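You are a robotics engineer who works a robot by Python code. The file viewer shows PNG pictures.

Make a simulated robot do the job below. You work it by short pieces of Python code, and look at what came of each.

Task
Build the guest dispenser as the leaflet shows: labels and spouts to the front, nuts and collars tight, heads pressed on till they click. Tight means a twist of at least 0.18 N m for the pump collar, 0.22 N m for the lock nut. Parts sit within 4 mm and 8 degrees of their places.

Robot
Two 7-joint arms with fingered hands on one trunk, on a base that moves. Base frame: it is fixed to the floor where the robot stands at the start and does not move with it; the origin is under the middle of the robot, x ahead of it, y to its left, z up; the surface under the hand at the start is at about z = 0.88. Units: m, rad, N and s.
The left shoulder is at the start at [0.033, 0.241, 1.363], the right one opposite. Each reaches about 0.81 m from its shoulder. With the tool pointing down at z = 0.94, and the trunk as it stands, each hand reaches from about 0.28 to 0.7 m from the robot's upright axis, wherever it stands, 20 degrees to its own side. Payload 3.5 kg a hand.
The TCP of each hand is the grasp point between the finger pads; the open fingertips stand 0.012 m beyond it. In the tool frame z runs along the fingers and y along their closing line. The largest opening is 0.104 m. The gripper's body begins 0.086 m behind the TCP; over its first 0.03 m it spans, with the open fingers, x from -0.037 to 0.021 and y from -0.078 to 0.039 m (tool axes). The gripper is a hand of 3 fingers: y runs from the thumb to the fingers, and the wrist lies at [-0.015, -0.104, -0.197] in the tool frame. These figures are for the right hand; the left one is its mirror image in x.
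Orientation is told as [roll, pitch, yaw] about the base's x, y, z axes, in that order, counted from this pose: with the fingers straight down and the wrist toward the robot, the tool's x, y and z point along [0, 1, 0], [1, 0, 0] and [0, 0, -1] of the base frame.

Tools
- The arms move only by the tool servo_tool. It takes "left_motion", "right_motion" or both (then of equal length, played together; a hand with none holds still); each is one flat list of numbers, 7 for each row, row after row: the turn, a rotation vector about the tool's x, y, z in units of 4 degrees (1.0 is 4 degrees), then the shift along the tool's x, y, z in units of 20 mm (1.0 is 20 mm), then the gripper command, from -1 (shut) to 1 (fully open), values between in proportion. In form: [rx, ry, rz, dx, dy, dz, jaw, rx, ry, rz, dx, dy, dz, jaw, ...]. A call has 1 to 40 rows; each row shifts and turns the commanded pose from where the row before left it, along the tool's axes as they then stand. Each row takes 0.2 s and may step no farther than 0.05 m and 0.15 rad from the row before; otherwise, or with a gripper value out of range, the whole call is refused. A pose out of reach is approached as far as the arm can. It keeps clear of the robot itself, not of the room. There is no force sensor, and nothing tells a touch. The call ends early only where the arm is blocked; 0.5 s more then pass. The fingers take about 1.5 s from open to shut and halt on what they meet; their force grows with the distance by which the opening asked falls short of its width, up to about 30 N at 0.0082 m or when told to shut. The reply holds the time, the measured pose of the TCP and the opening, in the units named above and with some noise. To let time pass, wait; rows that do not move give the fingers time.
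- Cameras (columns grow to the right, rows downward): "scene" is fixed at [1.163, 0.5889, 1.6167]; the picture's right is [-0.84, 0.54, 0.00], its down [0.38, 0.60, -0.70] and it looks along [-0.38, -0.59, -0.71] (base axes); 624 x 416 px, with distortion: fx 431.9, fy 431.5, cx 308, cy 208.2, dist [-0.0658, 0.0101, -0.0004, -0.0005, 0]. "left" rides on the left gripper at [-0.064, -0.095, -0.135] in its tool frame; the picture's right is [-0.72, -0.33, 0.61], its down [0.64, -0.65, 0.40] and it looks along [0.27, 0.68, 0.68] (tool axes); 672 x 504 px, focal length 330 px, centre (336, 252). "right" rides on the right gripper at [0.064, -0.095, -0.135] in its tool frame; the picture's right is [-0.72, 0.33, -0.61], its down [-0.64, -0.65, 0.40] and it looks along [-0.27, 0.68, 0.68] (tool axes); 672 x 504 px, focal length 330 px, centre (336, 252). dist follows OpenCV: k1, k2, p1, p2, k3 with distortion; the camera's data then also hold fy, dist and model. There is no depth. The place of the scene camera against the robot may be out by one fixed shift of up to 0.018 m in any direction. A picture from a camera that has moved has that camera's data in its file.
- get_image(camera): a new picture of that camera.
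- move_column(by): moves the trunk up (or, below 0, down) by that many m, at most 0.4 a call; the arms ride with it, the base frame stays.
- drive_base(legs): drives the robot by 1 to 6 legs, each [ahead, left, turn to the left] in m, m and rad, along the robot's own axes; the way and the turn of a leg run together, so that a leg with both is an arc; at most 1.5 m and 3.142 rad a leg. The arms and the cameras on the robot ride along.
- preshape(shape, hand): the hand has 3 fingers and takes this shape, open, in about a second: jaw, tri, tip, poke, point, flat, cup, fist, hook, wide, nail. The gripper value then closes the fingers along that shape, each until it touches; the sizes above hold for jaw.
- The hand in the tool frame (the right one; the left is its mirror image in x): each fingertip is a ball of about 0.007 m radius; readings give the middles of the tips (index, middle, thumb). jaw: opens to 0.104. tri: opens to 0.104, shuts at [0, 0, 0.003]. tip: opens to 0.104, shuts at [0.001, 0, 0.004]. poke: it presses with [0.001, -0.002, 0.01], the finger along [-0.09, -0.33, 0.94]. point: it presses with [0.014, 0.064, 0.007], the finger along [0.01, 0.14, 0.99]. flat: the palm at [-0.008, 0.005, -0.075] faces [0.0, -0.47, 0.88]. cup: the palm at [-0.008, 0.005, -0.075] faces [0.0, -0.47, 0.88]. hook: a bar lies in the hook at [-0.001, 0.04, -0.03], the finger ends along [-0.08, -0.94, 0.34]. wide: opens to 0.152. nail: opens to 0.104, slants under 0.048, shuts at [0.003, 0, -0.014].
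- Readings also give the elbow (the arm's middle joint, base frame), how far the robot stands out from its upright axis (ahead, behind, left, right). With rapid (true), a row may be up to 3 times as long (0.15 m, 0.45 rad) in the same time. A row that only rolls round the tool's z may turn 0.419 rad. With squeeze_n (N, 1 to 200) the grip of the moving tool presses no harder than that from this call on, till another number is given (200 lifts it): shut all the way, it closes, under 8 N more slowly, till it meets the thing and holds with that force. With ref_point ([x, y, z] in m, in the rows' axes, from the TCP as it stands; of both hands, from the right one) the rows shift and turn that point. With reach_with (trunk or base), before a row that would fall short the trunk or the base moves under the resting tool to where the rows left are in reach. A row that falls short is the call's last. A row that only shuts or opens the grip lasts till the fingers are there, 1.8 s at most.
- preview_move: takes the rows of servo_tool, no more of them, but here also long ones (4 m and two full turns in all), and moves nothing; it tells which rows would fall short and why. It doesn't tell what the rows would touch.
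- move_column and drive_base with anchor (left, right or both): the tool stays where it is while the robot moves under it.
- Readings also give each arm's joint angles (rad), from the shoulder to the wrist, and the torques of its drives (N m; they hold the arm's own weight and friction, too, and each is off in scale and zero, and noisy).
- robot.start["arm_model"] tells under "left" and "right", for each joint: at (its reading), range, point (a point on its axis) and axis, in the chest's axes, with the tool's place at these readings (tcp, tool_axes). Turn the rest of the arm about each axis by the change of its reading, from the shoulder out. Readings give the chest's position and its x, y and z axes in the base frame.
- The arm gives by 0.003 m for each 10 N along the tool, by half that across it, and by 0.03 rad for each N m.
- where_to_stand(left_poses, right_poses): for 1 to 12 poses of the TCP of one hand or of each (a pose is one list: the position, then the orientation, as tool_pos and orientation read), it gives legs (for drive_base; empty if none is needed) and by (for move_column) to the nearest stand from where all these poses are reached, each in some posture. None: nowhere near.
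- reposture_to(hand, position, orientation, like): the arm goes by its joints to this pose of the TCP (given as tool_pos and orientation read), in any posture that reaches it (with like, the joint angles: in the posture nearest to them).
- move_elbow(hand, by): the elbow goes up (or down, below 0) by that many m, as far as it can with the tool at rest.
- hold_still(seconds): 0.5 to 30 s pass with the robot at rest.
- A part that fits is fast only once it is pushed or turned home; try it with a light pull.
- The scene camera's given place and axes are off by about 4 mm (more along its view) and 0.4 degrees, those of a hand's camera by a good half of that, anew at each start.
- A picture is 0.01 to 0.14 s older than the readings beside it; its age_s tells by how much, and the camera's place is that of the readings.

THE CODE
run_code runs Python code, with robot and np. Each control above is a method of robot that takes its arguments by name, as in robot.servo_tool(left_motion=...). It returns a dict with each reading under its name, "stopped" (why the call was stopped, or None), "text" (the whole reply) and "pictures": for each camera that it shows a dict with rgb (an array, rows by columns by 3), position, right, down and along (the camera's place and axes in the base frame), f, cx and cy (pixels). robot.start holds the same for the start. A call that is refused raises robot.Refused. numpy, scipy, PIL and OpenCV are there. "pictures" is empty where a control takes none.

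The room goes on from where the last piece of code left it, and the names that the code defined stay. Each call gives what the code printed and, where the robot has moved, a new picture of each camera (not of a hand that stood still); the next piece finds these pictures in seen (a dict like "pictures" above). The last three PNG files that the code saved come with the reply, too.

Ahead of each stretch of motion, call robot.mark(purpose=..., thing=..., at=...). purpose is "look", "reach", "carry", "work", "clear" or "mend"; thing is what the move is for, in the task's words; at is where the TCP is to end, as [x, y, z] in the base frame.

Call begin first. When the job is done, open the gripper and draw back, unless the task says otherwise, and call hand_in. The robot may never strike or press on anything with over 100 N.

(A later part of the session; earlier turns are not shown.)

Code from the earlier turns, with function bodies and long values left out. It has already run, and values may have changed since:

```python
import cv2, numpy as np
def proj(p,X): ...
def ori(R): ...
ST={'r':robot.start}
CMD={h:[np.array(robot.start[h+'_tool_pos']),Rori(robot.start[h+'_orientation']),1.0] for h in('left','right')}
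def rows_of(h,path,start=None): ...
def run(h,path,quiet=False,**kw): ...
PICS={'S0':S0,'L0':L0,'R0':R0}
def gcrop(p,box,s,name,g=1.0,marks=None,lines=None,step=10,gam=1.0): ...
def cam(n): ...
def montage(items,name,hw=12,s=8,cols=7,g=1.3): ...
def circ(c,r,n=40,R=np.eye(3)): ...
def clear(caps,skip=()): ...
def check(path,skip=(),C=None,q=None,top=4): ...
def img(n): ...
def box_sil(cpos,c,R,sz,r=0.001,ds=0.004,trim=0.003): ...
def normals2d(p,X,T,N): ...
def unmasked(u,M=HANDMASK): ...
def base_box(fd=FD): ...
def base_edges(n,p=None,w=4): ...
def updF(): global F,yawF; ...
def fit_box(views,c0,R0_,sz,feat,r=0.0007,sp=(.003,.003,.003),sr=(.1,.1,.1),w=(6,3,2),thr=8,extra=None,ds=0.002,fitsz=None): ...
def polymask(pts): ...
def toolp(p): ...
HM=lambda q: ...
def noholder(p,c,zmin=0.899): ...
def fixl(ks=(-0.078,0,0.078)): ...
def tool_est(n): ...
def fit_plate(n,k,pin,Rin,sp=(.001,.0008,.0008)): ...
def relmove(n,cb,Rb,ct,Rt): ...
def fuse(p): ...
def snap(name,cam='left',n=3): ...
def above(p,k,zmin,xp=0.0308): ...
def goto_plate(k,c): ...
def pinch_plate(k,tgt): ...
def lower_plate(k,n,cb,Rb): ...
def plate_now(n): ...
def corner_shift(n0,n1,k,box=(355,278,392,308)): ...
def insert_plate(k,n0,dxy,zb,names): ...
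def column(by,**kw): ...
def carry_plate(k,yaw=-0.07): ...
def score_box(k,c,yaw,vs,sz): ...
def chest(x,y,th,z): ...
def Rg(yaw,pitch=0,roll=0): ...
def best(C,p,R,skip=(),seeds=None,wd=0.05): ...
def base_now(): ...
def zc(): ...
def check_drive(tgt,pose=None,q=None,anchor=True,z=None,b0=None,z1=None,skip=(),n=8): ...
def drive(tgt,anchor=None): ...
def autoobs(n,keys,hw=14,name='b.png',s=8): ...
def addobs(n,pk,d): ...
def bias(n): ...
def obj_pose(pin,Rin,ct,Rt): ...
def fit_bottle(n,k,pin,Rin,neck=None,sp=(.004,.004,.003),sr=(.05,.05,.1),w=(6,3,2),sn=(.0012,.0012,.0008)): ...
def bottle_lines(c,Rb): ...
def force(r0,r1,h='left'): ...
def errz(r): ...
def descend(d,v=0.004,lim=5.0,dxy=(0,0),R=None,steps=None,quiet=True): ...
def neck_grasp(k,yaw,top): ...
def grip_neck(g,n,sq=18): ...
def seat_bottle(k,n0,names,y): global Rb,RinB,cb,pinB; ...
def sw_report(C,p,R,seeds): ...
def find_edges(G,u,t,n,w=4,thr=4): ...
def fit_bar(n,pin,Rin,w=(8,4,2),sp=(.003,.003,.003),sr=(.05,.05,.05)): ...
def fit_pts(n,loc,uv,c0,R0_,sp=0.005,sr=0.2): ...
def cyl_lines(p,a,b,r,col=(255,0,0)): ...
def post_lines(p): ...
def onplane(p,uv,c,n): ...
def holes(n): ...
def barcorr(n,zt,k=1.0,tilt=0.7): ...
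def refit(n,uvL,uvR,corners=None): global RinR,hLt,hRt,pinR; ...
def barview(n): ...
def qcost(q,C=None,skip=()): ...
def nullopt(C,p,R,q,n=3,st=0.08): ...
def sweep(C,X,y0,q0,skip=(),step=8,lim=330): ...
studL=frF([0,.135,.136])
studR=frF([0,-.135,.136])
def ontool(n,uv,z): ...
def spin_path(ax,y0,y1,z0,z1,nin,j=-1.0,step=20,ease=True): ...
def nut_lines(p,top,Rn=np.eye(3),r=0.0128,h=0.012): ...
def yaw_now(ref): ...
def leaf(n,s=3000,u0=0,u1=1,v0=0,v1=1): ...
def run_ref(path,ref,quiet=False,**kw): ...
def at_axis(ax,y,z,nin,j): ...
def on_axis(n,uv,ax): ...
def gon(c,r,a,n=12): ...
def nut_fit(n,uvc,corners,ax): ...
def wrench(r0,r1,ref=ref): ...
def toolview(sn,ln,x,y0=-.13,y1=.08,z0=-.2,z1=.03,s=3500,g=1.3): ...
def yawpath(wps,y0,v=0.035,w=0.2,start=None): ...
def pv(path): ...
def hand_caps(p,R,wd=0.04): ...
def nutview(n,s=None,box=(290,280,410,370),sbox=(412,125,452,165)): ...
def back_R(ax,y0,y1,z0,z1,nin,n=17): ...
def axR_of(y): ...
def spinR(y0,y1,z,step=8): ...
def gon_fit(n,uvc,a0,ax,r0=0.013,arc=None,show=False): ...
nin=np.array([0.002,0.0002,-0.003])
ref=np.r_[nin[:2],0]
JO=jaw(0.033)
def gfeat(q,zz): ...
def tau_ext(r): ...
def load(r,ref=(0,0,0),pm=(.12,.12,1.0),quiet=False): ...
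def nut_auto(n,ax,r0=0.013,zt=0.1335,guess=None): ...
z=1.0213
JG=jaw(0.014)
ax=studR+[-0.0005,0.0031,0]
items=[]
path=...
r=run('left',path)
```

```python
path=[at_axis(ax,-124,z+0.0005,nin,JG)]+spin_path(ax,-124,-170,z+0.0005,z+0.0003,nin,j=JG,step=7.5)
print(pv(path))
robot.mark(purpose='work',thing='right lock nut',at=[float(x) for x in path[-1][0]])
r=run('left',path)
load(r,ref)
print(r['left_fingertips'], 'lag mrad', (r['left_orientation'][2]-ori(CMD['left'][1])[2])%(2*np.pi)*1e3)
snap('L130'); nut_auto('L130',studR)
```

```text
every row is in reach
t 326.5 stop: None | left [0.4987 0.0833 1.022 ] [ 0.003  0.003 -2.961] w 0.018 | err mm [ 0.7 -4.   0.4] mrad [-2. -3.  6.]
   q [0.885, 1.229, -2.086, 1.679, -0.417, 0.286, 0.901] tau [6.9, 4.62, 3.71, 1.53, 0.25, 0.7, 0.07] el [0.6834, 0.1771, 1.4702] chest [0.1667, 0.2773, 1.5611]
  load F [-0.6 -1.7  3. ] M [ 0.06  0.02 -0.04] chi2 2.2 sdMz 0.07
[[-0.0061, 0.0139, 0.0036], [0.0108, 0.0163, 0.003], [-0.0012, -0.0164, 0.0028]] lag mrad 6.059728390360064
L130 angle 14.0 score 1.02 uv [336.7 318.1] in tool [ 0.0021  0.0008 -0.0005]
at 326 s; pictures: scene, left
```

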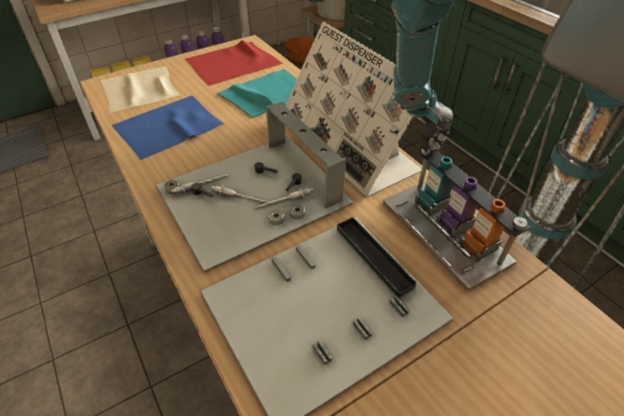

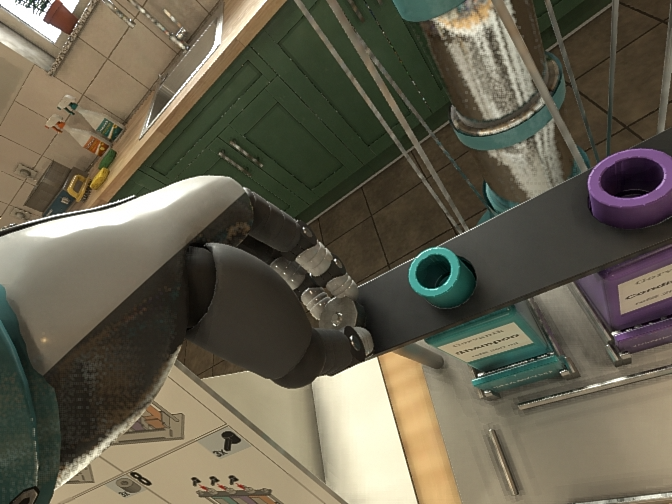

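```python
path=spin_path(ax,-170,-208,z+0.0003,z,nin,j=JG,step=7.5)
print(pv(path))
robot.mark(purpose='work',thing='right lock nut',at=[float(x) for x in path[-1][0]])
r=run('left',path)
load(r,ref)
print(r['left_fingertips'], 'lag mrad', (r['left_orientation'][2]-ori(CMD['left'][1])[2])%(2*np.pi)*1e3)
snap('L131'); nut_auto('L131',studR)
gcrop(cam('L131'),(295,280,385,360),10,'a.png')
```

```text
every row is in reach
t 328.2 stop: None | left [0.5004 0.0851 1.0214] [-0.003  0.002  2.66 ] w 0.018 | err mm [ 1.2 -1.8  0.1] mrad [ 2. -3.  7.]
   q [1.047, 1.075, -2.173, 1.559, -0.871, 0.668, 0.915] tau [9.05, 2.73, 3.92, 1.27, 0.57, 0.49, 0.03] el [0.6649, 0.1323, 1.4638] chest [0.1689, 0.2772, 1.562]
  load F [-1.2 -1.9  3.5] M [ 0.03 -0.   -0.04] chi2 1.7 sdMz 0.07
[[-0.0056, 0.014, 0.0046], [0.0108, 0.0163, 0.003], [0.0004, -0.0167, 0.0028]] lag mrad 7.099536968619091
L131 angle 10.3 score 0.92 uv [335.5 319.4] in tool [0.0035 0.0011 0.0001]
at 328 s; pictures: scene, left, a.png
```

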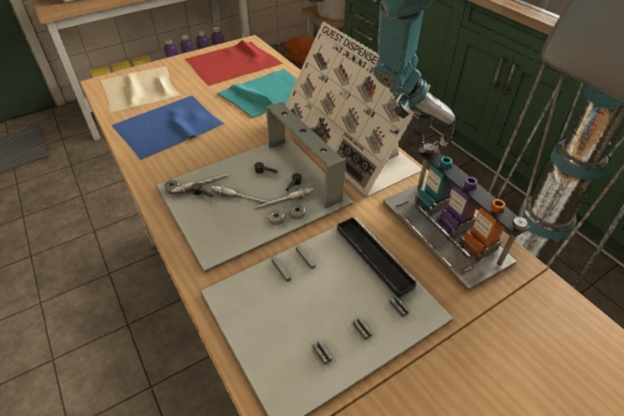

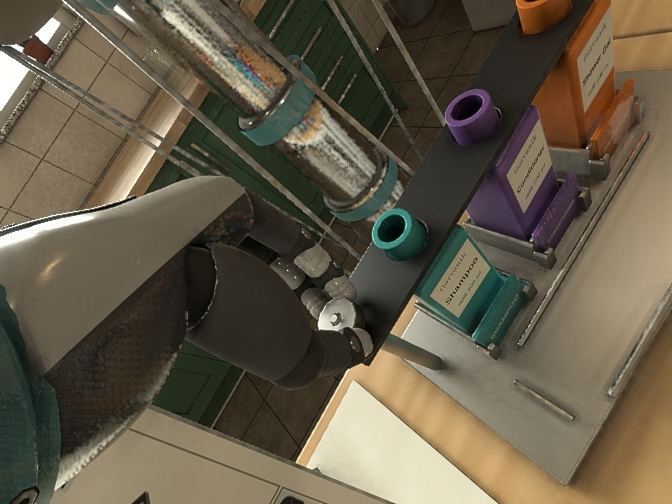

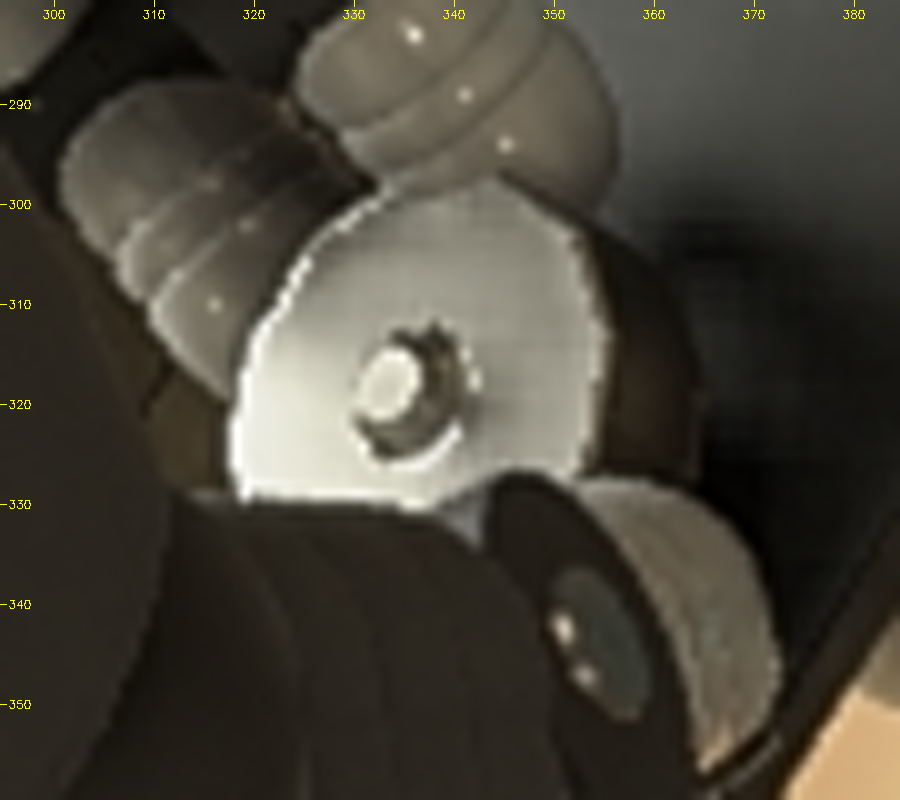

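```python
for k,nm in (('L129','a.png'),('L131','b.png')):
    p=cam(k); a,X=nut_auto(k,studR); t,R=toolp(p); top=t+R@X
    ls=[circ(top,0.013),circ(top-[0,0,0.0145],0.013),circ(top-[0,0,0.010],0.013),circ(top,0.0035)]
    gcrop(p,(300,280,390,355),11,nm,g=2.0,lines=[(ls[0],(0,255,0)),(ls[1],(255,0,0)),(ls[2],(0,255,255)),ls[3]],gam=0.7)
    print(top)
```

```text
L129 angle 28.3 score 0.8 uv [337.5 316.3] in tool [ 0.0015  0.0017 -0.0001]
[0.4982 0.0817 1.0222]
L131 angle 10.3 score 0.92 uv [335.5 319.4] in tool [0.0035 0.0011 0.0001]
[0.4986 0.0826 1.0222]
at 328 s; pictures: a.png, b.png
```

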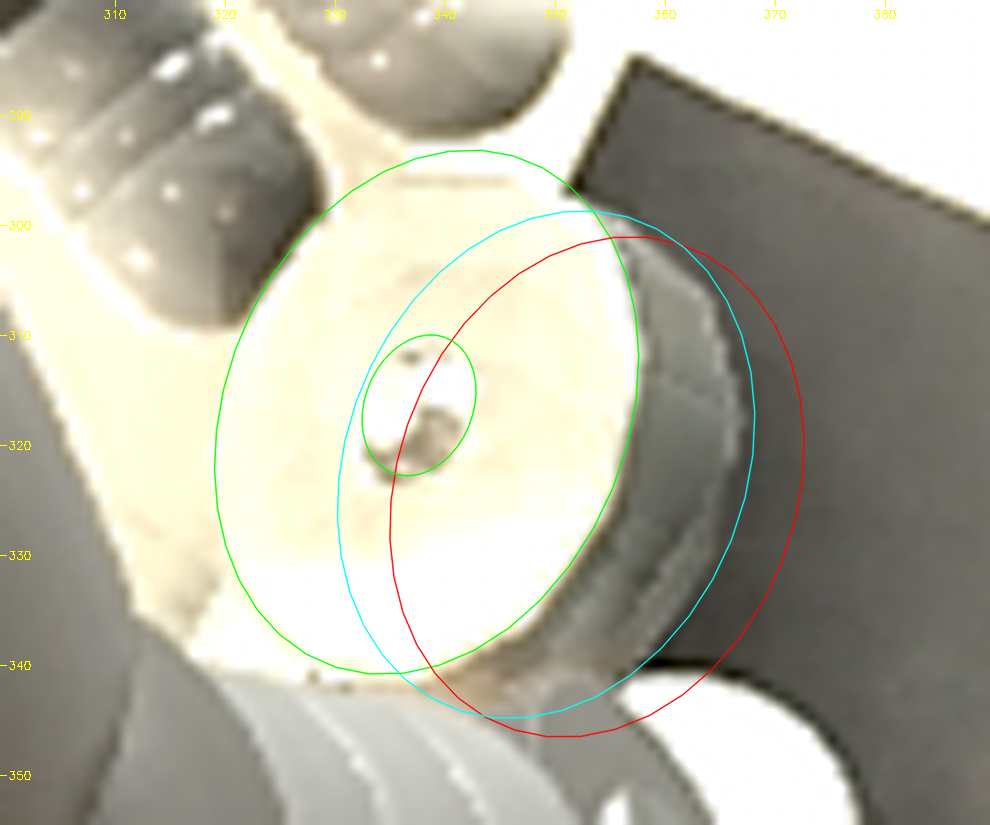

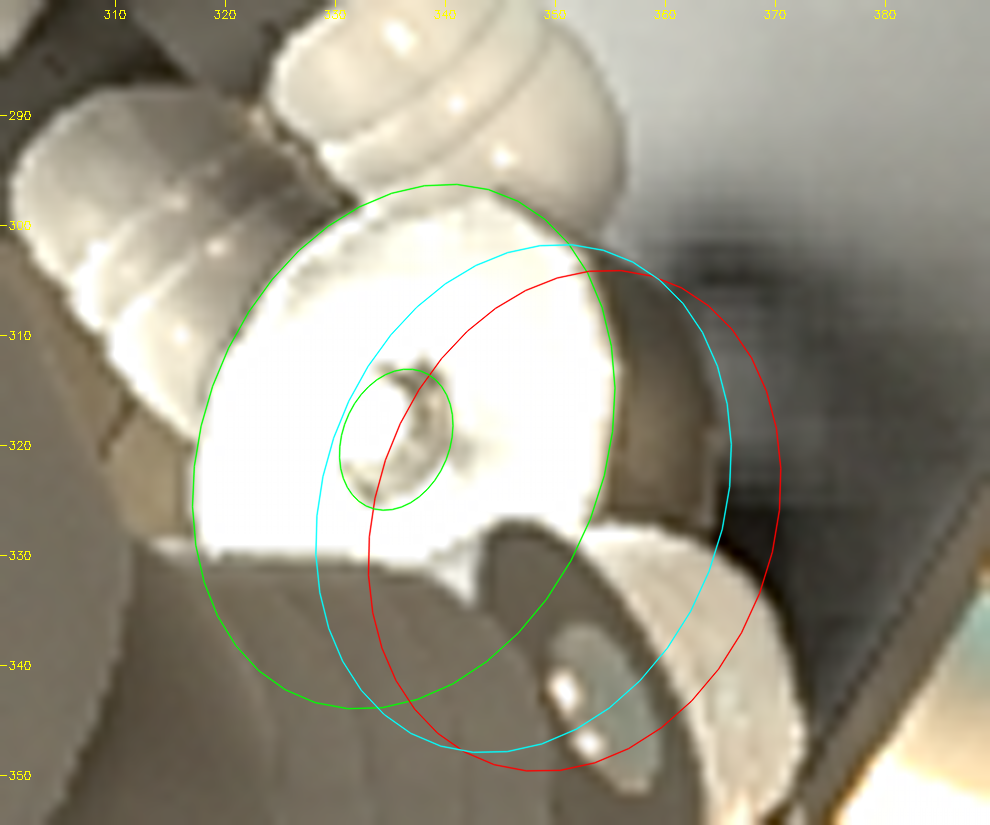

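```python
for k in ['L106','L107','L108','L109','L110','L111','L112','L126','L127','L128','L129','L130','L131']:
    p=PICS[k]; t,R=toolp(cam(k)); print(k,'cmd',np.round(p['cmd'][0],4),'meas-cmd mm',np.round((p['tool'][0]-p['cmd'][0])*1e3,1),'fused',np.round(t,4),'yaw',round(np.degrees(ori(R)[2])),'stud in tool',np.round((R.T@(studR-t))[:2]*1e3,1))
path=back_R(ax,-208,0,z,z+0.0005,nin)
print(len(path), robot.preview_move(left_motion=rows_of('left',path))['text'][:200])
```

```text
L106 cmd [0.4987 0.0824 1.0206] meas-cmd mm [ 2.4 -3.8  2.1] fused [0.5005 0.0795 1.0234] yaw 0 stud in tool [ 2.6 -1.9]
L107 cmd [0.4962 0.0827 1.0199] meas-cmd mm [-1.1 -2.2  2. ] fused [0.4954 0.0803 1.0222] yaw -55 stud in tool [3.7 0.2]
L108 cmd [0.4992 0.0862 1.0199] meas-cmd mm [ 1.9 -1.1  1.4] fused [0.5014 0.0857 1.0215] yaw 144 stud in tool [4.5 0.2]
L109 cmd [0.4978 0.0812 1.0198] meas-cmd mm [-0.3 -3.6  0.7] fused [0.4975 0.0775 1.0205] yaw 2 stud in tool [4.6 1.2]
L110 cmd [0.5    0.0864 1.019 ] meas-cmd mm [2.6 0.8 0.4] fused [0.5033 0.087  1.0192] yaw 144 stud in tool [6.6 1. ]
L111 cmd [0.4978 0.0812 1.0192] meas-cmd mm [-1.1 -2.9  0.1] fused [0.4974 0.0785 1.0198] yaw 2 stud in tool [3.6 1.3]
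L112 cmd [0.4967 0.0861 1.0188] meas-cmd mm [-5.9  0.1  1.6] fused [0.4903 0.0863 1.0206] yaw -163 stud in tool [ 6.3 -6.7]
L126 cmd [0.4968 0.086  1.0218] meas-cmd mm [ 0.7 -3.8  0.9] fused [0.4977 0.083  1.0222] yaw -124 stud in tool [1.2 0.2]
L127 cmd [0.4976 0.0872 1.0213] meas-cmd mm [ 0.6 -2.4 -0.6] fused [0.4988 0.0848 1.0214] yaw -160 stud in tool [2.5 1.1]
L128 cmd [0.4991 0.087  1.0213] meas-cmd mm [ 1.4 -2.  -0.1] fused [0.5008 0.0849 1.0207] yaw 155 stud in tool [3.4 0.9]
L129 cmd [0.4966 0.0865 1.0218] meas-cmd mm [ 0.6 -3.4 -0.3] fused [0.4979 0.0839 1.0221] yaw -124 stud in tool [1.6 1. ]
L130 cmd [0.498  0.0873 1.0216] meas-cmd mm [ 0.7 -4.   0.4] fused [0.4996 0.0841 1.0216] yaw -170 stud in tool [1.7 1.3]
L131 cmd [0.4992 0.0869 1.0213] meas-cmd mm [ 1.2 -1.8  0.1] fused [0.5012 0.0851 1.0223] yaw 152 stud in tool [3.8 0.9]
21 every row is in reach
left fingertips at the last pose, as now bent (base frame): [[0.512, 0.075, 1.018], [0.514, 0.092, 1.019], [0.481, 0.081, 1.019]]
at 328 s; pictures: scene
```

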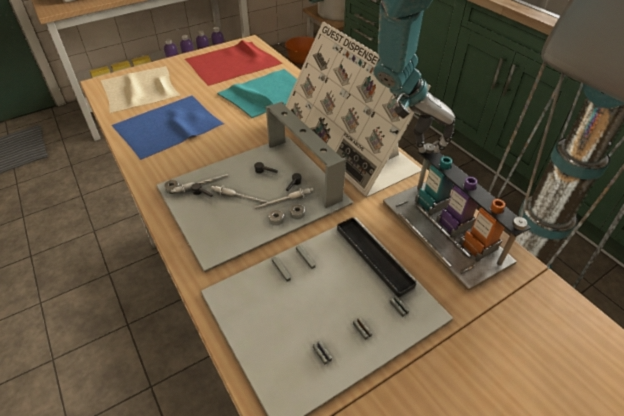

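```python
robot.mark(purpose='reach',thing='right lock nut',at=[float(x) for x in path[-1][0]])
r=run('left',path,rapid=True)
load(r,ref)
snap('L132'); nut_auto('L132',studR)
```

```text
t 334.1 stop: None | left [0.4983 0.0804 1.0232] [ 0.    -0.001  0.007] w 0.0328 | err mm [ 0.4 -2.9  1.4] mrad [ 0. -1.  7.]
   q [-0.415, 0.239, -0.251, 1.923, -0.504, -1.662, 1.883] tau [-0.01, 1.69, 1.19, 4.32, -0.47, 0.08, 0.04] el [0.4729, 0.3566, 1.2817] chest [0.1685, 0.2772, 1.5615]
  load F [0.2 0.5 0. ] M [-0.01  0.08 -0.05] chi2 3.8 sdMz 0.07
L132 angle 11.5 score 0.78 uv [339.6 317.7] in tool [0.0015 0.0013 0.0015]
at 334 s; pictures: scene, left
```

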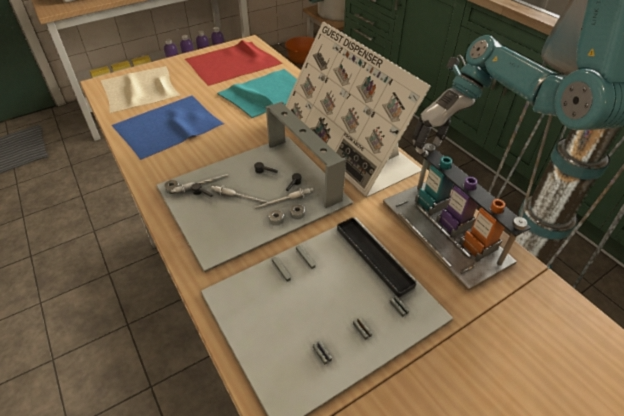

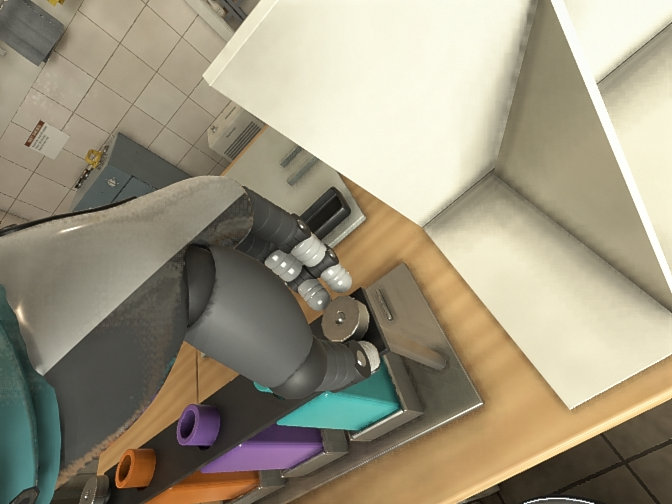

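```python
z2=z-0.0008
path=[at_axis(ax,0,z2,nin,JO),at_axis(ax,0,z2,nin,JG)]+spin_path(ax,0,-60,z2,z2,nin,j=JG,step=10)
print(pv(path))
robot.mark(purpose='work',thing='right lock nut',at=[float(x) for x in path[-1][0]])
r=run('left',path,rapid=True)
load(r,ref)
print(r['left_fingertips'], 'lag mrad', ((r['left_orientation'][2]-ori(CMD['left'][1])[2]+np.pi)%(2*np.pi)-np.pi)*1e3)
snap('L133'); nut_auto('L133',studR)
```

```text
every row is in reach
t 336.8 stop: None | left [0.4971 0.0815 1.0215] [ 0.005 -0.001 -1.046] w 0.0174 | err mm [ 0.8 -2.9  1. ] mrad [ 2. -5.  1.]
   q [-0.604, 0.752, -0.447, 2.03, -0.431, -1.023, 1.555] tau [-1.14, 4.76, 2.29, 2.89, -0.51, -0.31, 0.01] el [0.6043, 0.3737, 1.3566] chest [0.167, 0.2778, 1.5608]
  load F [2.1 1.1 0. ] M [ 0.01 -0.01  0.03] chi2 0.4 sdMz 0.07
[[-0.0071, 0.016, 0.0041], [0.0109, 0.0161, 0.0032], [-0.0017, -0.0159, 0.0028]] lag mrad 1.1975511965975905
L133 angle 20.9 score 1.05 uv [336.6 315.6] in tool [ 0.0013  0.0017 -0.0011]
at 337 s; pictures: scene, left
```

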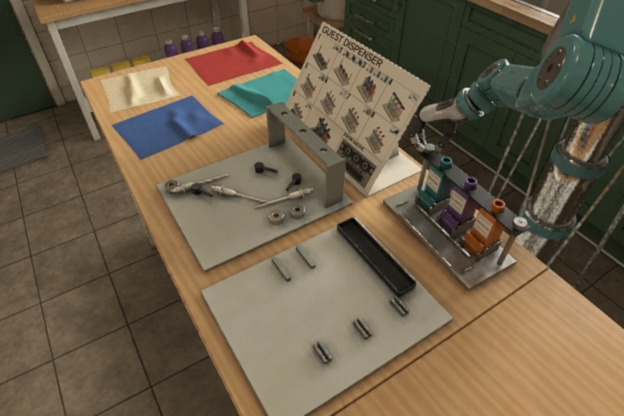

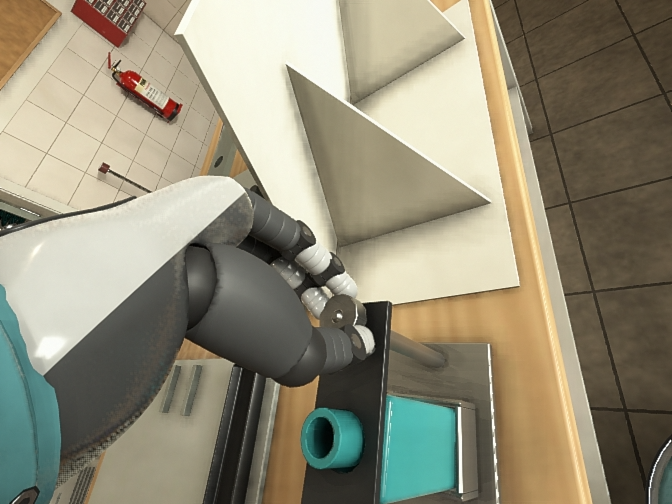

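```python
path=spin_path(ax,-60,-130,z2,z2,nin,j=JG,step=10)
print(pv(path))
robot.mark(purpose='work',thing='right lock nut',at=[float(x) for x in path[-1][0]])
r=run('left',path,rapid=True)
load(r,ref)
print(r['left_fingertips'], 'lag mrad', ((r['left_orientation'][2]-ori(CMD['left'][1])[2]+np.pi)%(2*np.pi)-np.pi)*1e3)
snap('L134'); nut_auto('L134',studR)
```

```text
every row is in reach
t 338.8 stop: None | left [0.4976 0.0867 1.0206] [ 0.004  0.    -2.261] w 0.018 | err mm [ 0.9 -0.   0.1] mrad [-3. -3.  8.]
   q [-0.255, 1.251, -0.89, 1.848, -0.291, -0.119, 1.03] tau [2.6, 8.78, 3.37, 1.67, -0.04, 0.22, -0.03] el [0.6857, 0.2785, 1.4432] chest [0.1673, 0.2779, 1.5609]
  load F [ 1.4 -1.2  0.1] M [ 0.02  0.02 -0.05] chi2 1.5 sdMz 0.08
[[-0.0067, 0.0151, 0.004], [0.0123, 0.0165, 0.0028], [0.0001, -0.0166, 0.0029]] lag mrad 7.9280275926283394
L134 angle 11.0 score 1.03 uv [335.5 316.5] in tool [ 0.0022  0.0018 -0.0009]
at 339 s; pictures: scene, left
```

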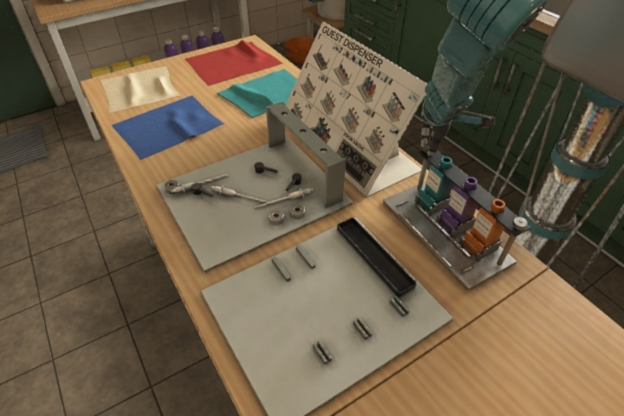

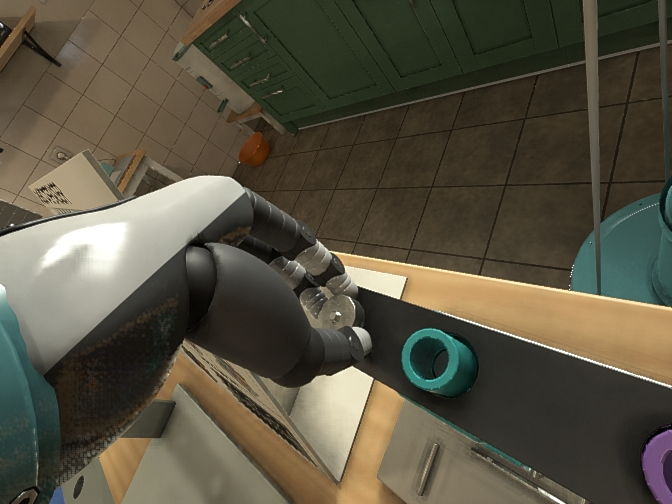

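```python
path=spin_path(ax,-130,-205,z2,z2,nin,j=JG,step=9)
print(pv(path))
robot.mark(purpose='work',thing='right lock nut',at=[float(x) for x in path[-1][0]])
r=run('left',path,rapid=True)
load(r,ref)
print(r['left_fingertips'], 'lag mrad', ((r['left_orientation'][2]-ori(CMD['left'][1])[2]+np.pi)%(2*np.pi)-np.pi)*1e3)
snap('L135'); nut_auto('L135',studR)
items=[]
for k,a in [('L83',studL),('L88',studL),('L108',studR),('L110',studR),('L122',studR),('L128',studR),('L131',studR),('L135',studR)]:
    uv=proj(cam(k),a-[0,0,0.0025]); items.append(('',k,uv,None))
montage(items,'a.png',hw=16,s=10,cols=4)
```

```text
every row is in reach
t 341.1 stop: None | left [0.5013 0.0839 1.0199] [-0.006  0.004  2.717] w 0.0177 | err mm [ 2.2 -3.1 -0.6] mrad [ 4. -6. 12.]
   q [0.937, 1.115, -2.021, 1.566, -0.942, 0.684, 0.986] tau [7.34, 3.28, 3.2, 1.8, 0.46, 0.36, 0.06] el [0.6667, 0.1475, 1.458] chest [0.1687, 0.2785, 1.5606]
  load F [-2.3 -0.7 -0.6] M [ 0.01 -0.04 -0.02] chi2 1.8 sdMz 0.07
[[-0.006, 0.0147, 0.004], [0.0123, 0.0165, 0.0028], [0.0001, -0.0166, 0.0029]] lag mrad 11.73965940878885
L135 angle 28.6 score 0.83 uv [334.5 317.1] in tool [ 0.0024  0.0012 -0.0019]
at 341 s; pictures: scene, left, a.png
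```

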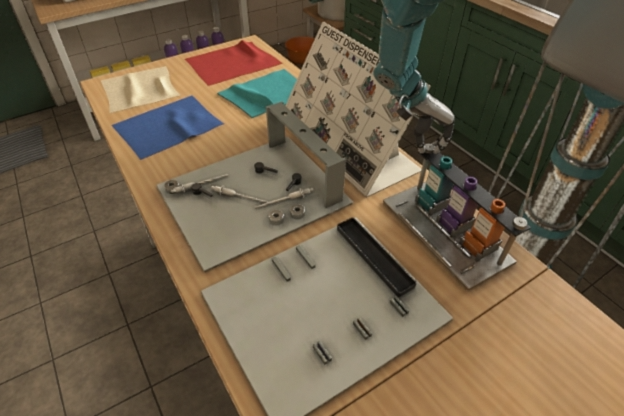

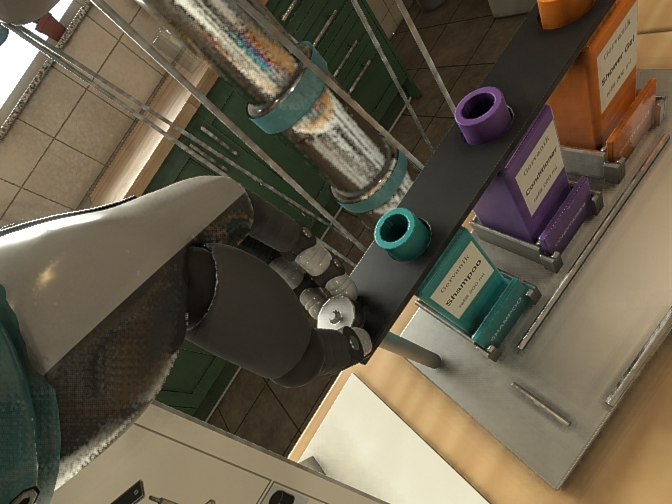

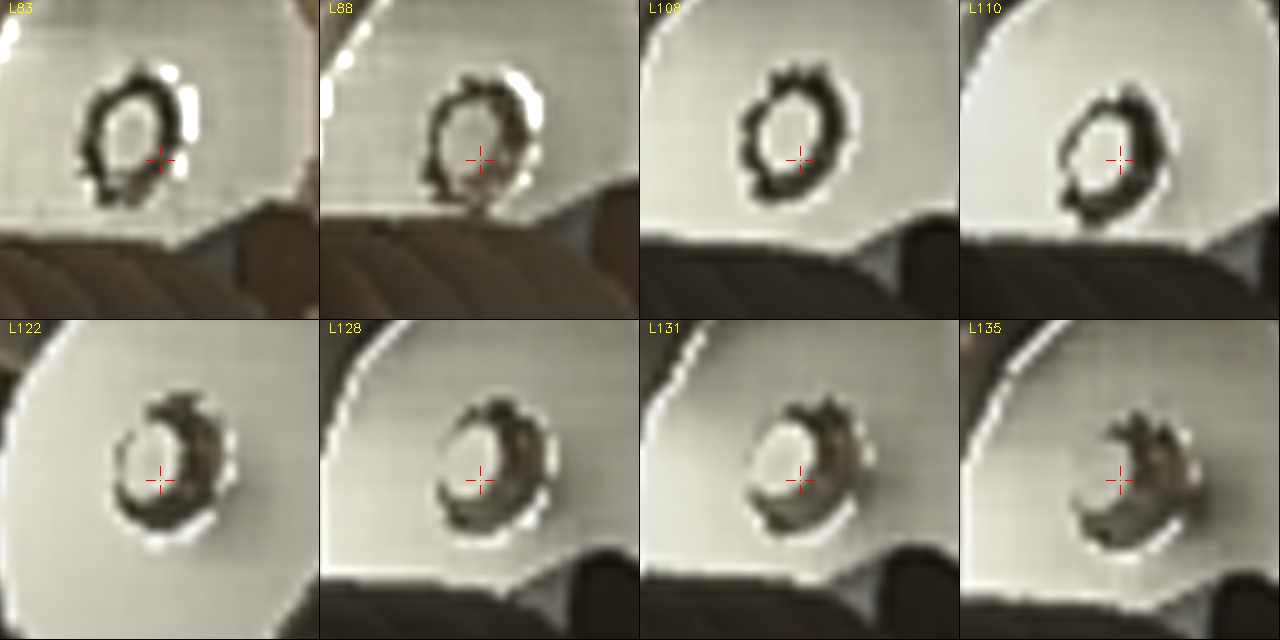

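```python
items=[]
for k,a in [('L84',studL),('L89',studL),('L90',studL),('L91',studL),('L92',studL),('L93',studL),('L94',studL),('L109',studR),('L111',studR),('L127',studR),('L130',studR),('L132',studR),('L133',studR),('L134',studR),('L135',studR)]:
    try:
        aa,X=nut_auto(k,a); t,R=toolp(cam(k)); top=t+R@X; uv=proj(cam(k),top)
    except Exception as e:
        uv=proj(cam(k),a-[0,0,0.0025])
    items.append(('',k,uv,None))
montage(items,'a.png',hw=13,s=11,cols=5)
```

```text
L84 angle 6.9 score 1.12 uv [331.  320.5] in tool [0.0062 0.0024 0.0001]
L89 angle 18.0 score 1.09 uv [328.  320.7] in tool [ 0.007   0.0022 -0.0018]
L90 angle 16.7 score 0.22 uv [332.9 314.1] in tool [ 0.0026  0.0033 -0.002 ]
L91 angle 29.6 score 1.01 uv [330.  317.7] in tool [ 0.0049  0.0025 -0.0023]
L92 angle 0.0 score 1.02 uv [335.8 315.7] in tool [ 0.0014  0.0014 -0.0018]
L93 angle 6.5 score 1.02 uv [336.7 316.7] in tool [ 0.001   0.0004 -0.0021]
L94 angle 2.9 score 0.82 uv [330.1 320.2] in tool [ 0.0051  0.0008 -0.0028]
L109 angle 20.1 score 0.88 uv [330.7 317.9] in tool [ 0.0049  0.0026 -0.0016]
L111 angle 14.7 score 0.76 uv [330.8 317.9] in tool [ 0.0044  0.002  -0.0023]
L127 angle 17.7 score 0.97 uv [336.3 317.9] in tool [ 0.0022  0.0008 -0.0008]
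L130 angle 14.0 score 1.02 uv [336.7 318.1] in tool [ 0.0021  0.0008 -0.0005]
L132 angle 11.5 score 0.78 uv [339.6 317.7] in tool [0.0015 0.0013 0.0015]
L133 angle 20.9 score 1.05 uv [336.6 315.6] in tool [ 0.0013  0.0017 -0.0011]
L134 angle 11.0 score 1.03 uv [335.5 316.5] in tool [ 0.0022  0.0018 -0.0009]
L135 angle 28.6 score 0.83 uv [334.5 317.1] in tool [ 0.0024  0.0012 -0.0019]
at 341 s; pictures: a.png
```

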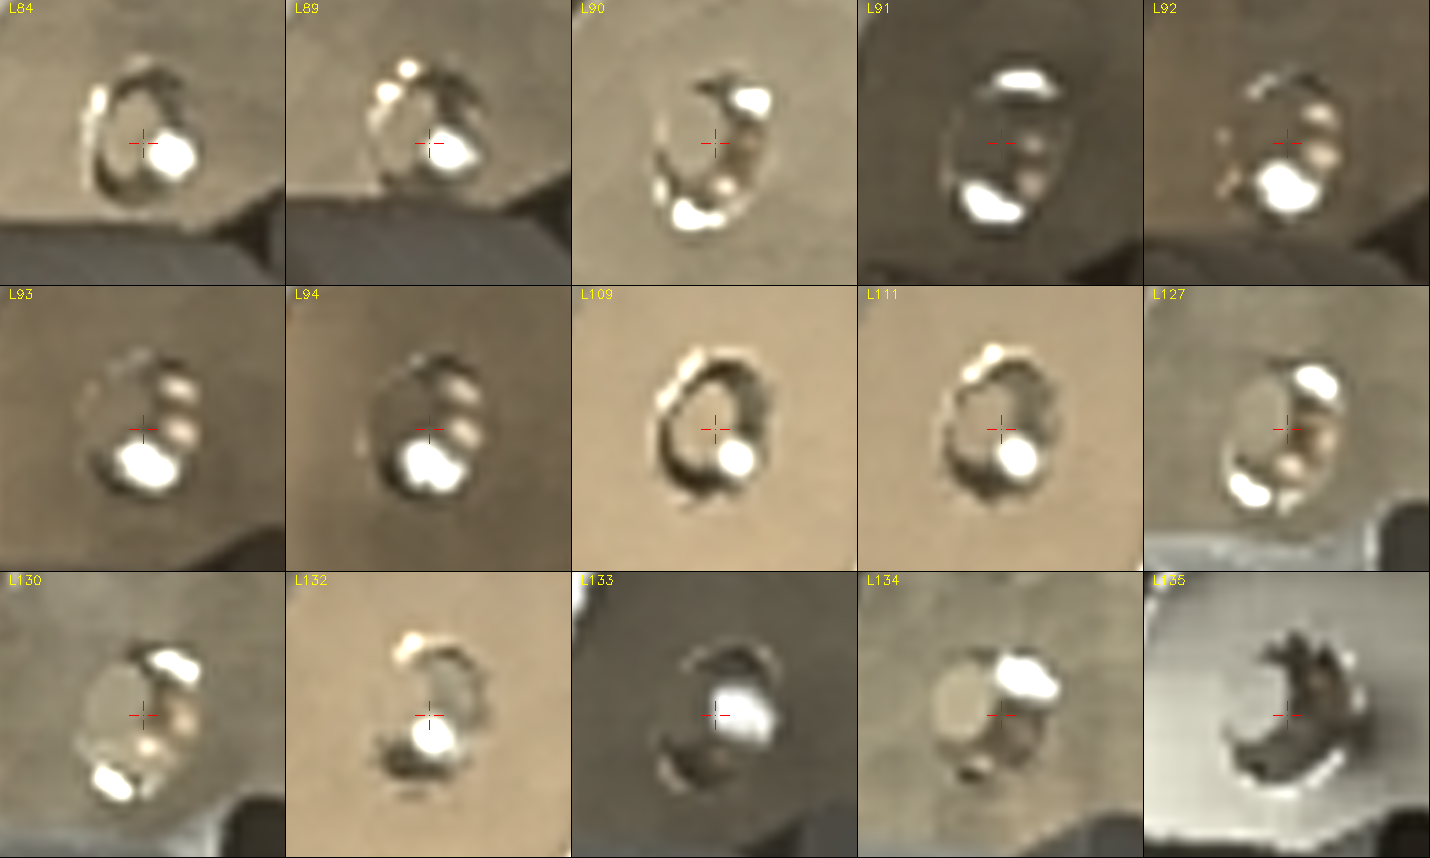

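```python
print(ST['r']['time_s'], CMD['left'][0], np.degrees(ori(CMD['left'][1])))
path=[at_axis(ax,-205,z+0.001,nin,JO)]+spin_path(ax,-205,-124,z+0.0035,z+0.002,nin,j=JO,step=20)+[at_axis(ax,-124,z+0.0003,nin,JO)]
print(pv(path), len(path))
robot.mark(purpose='reach',thing='right lock nut',at=[float(x) for x in path[-1][0]])
r=run('left',path)
load(r,ref)
snap('L136'); nut_auto('L136',studR,zt=0.1325)
```

```text
341.1 [0.4991 0.087  1.0205] [  0.   0. 155.]
every row is in reach 8
t 343.5 stop: None | left [0.4968 0.0829 1.0219] [-0.002  0.005 -2.156] w 0.0342 | err mm [ 0.2 -3.6  0.3] mrad [ 5. -1.  8.]
   q [-0.361, 1.223, -0.77, 1.881, -0.267, -0.192, 1.049] tau [1.05, 7.41, 2.91, 2.17, -0.12, 0.57, 0.04] el [0.6845, 0.292, 1.4387] chest [0.1668, 0.278, 1.5604]
  load F [-0.2 -0.6 -1.2] M [-0.01  0.04 -0.08] chi2 2.9 sdMz 0.08
L136 angle 24.0 score 0.85 uv [339.6 317.8] in tool [0.0013 0.001  0.0012]
at 343 s; pictures: scene, left
```

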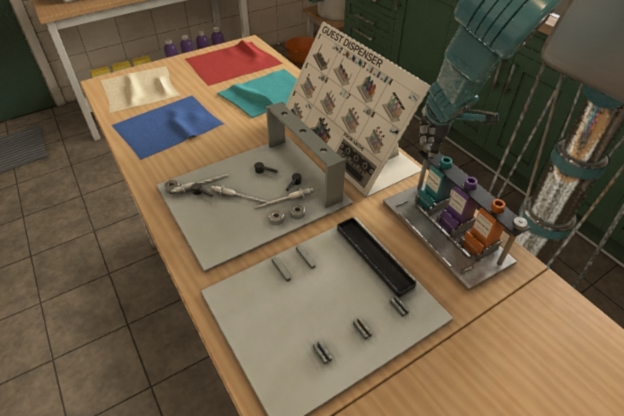

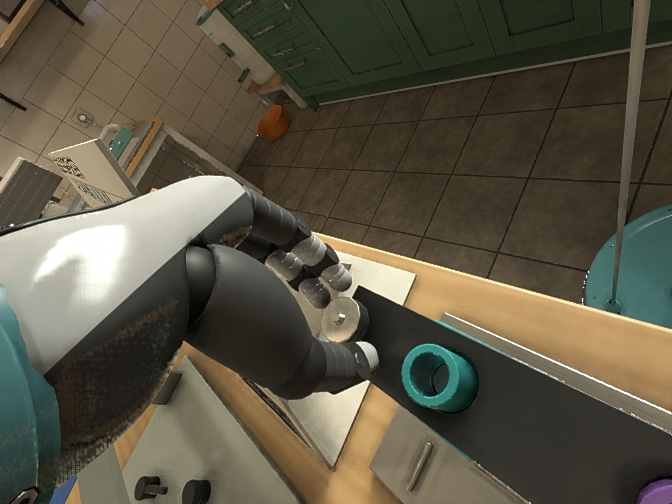

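```python
z2=z-0.0003
path=[at_axis(ax,-124,z2,nin,JG)]+spin_path(ax,-124,-175,z2,z2,nin,j=JG,step=7.5)
print(pv(path))
robot.mark(purpose='work',thing='right lock nut',at=[float(x) for x in path[-1][0]])
r=run('left',path)
load(r,ref)
print(r['left_fingertips'], 'lag mrad', ((r['left_orientation'][2]-ori(CMD['left'][1])[2]+np.pi)%(2*np.pi)-np.pi)*1e3)
snap('L137'); nut_auto('L137',studR,zt=0.1325)
```

```text
every row is in reach
t 346.4 stop: None | left [0.5012 0.0864 1.0217] [ 0.     0.002 -3.048] w 0.0198 | err mm [ 3.1 -0.9  0.7] mrad [ 0. -2.  6.]
   q [0.81, 1.227, -1.972, 1.653, -0.625, 0.365, 1.021] tau [6.34, 5.17, 3.75, 1.61, 0.44, 0.66, 0.05] el [0.6862, 0.1822, 1.4642] chest [0.1682, 0.2779, 1.5616]
  load F [-0.8 -1.3  3.1] M [ 0.03  0.05 -0.03] chi2 2.7 sdMz 0.07
[[-0.0064, 0.0148, 0.0035], [0.0113, 0.0164, 0.0028], [0.0, -0.0153, 0.0026]] lag mrad 6.3261909900762525
L137 angle 9.8 score 1.04 uv [334.9 317.5] in tool [0.0034 0.0025 0.0003]
at 346 s; pictures: scene, left
```

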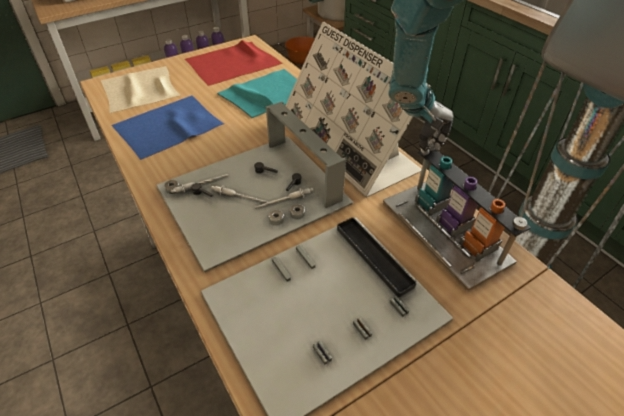

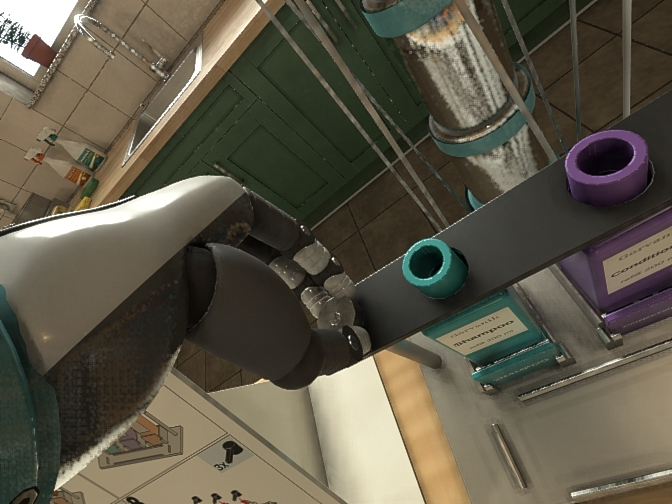

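```python
path=spin_path(ax,-175,-210,z2,z2,nin,j=JG,step=7.5)
print(pv(path))
robot.mark(purpose='work',thing='right lock nut',at=[float(x) for x in path[-1][0]])
r=run('left',path)
load(r,ref)
print(r['left_fingertips'], 'lag mrad', ((r['left_orientation'][2]-ori(CMD['left'][1])[2]+np.pi)%(2*np.pi)-np.pi)*1e3)
snap('L138'); nut_auto('L138',studR,zt=0.1325)
gcrop(cam('L138'),(295,280,385,360),10,'a.png')
```

```text
every row is in reach
t 348.1 stop: None | left [0.5013 0.0844 1.0212] [-0.004  0.003  2.627] w 0.0197 | err mm [ 2.  -2.5  0.2] mrad [ 2. -5.  9.]
   q [0.984, 1.08, -2.084, 1.546, -0.944, 0.71, 0.937] tau [8.49, 2.64, 3.96, 1.81, 0.76, 0.56, 0.04] el [0.6624, 0.1353, 1.4598] chest [0.1683, 0.2778, 1.5616]
  load F [-2.5 -1.4  3.1] M [ 0.04  0.01 -0.03] chi2 1.7 sdMz 0.07
[[-0.0068, 0.0141, 0.0036], [0.0109, 0.017, 0.0033], [0.0012, -0.0148, 0.0012]] lag mrad 9.006122008505368
L138 angle 5.0 score 0.84 uv [334.1 317.7] in tool [ 0.0036  0.0022 -0.0004]
at 348 s; pictures: scene, left, a.png
```

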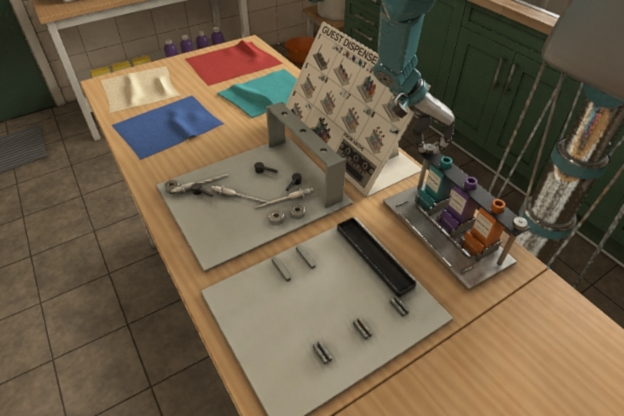

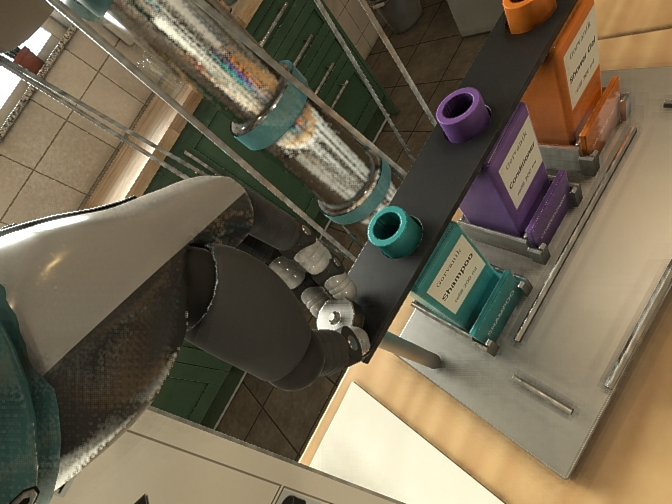

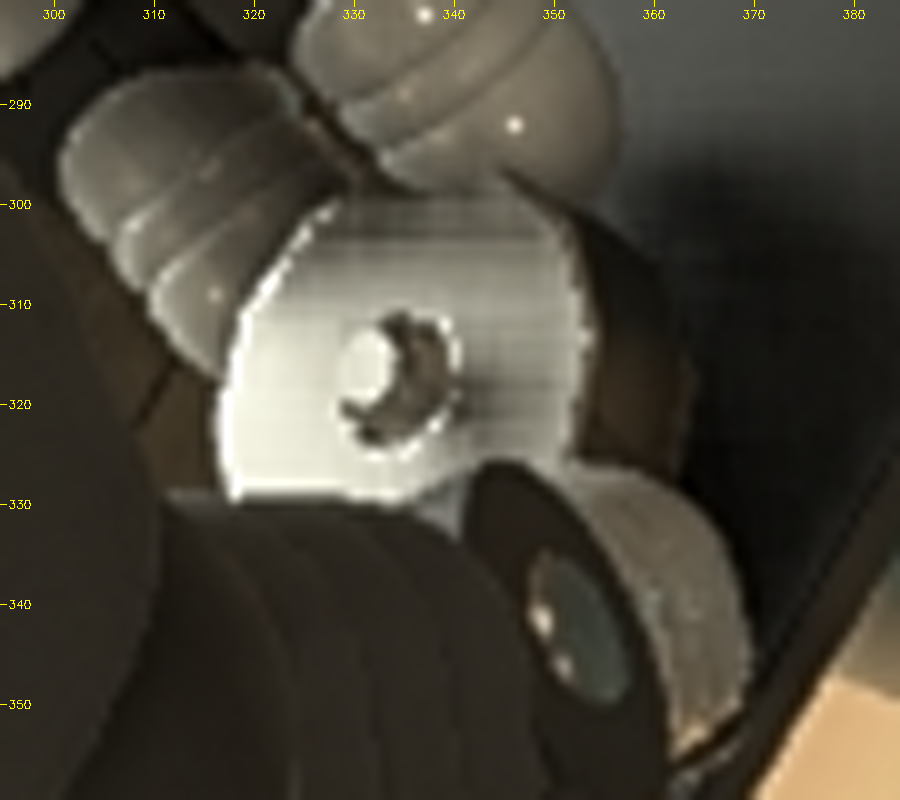

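```python
for k,nm,X in (('L76','a.png',None),('L96','b.png',None)):
    p=cam(k); t,R=toolp(p); uv=proj(p,np.r_[t[:2],0.895]); print(k,uv)
    u,v=np.round(uv).astype(int)
    gcrop(p,(u-45,v-40,u+45,v+40),10,nm,g=1.5,gam=0.8)
snap('S78','scene',8)
uv=proj(cam('S78'),studL); u,v=np.round(uv).astype(int)
gcrop(cam('S78'),(u-25,v-18,u+25,v+32),18,'c.png',g=1.5,gam=0.8)
```

```text
L76 [348.33   320.5461]
L96 [380.0352 334.7247]
at 348 s; pictures: a.png, b.png, c.png
```

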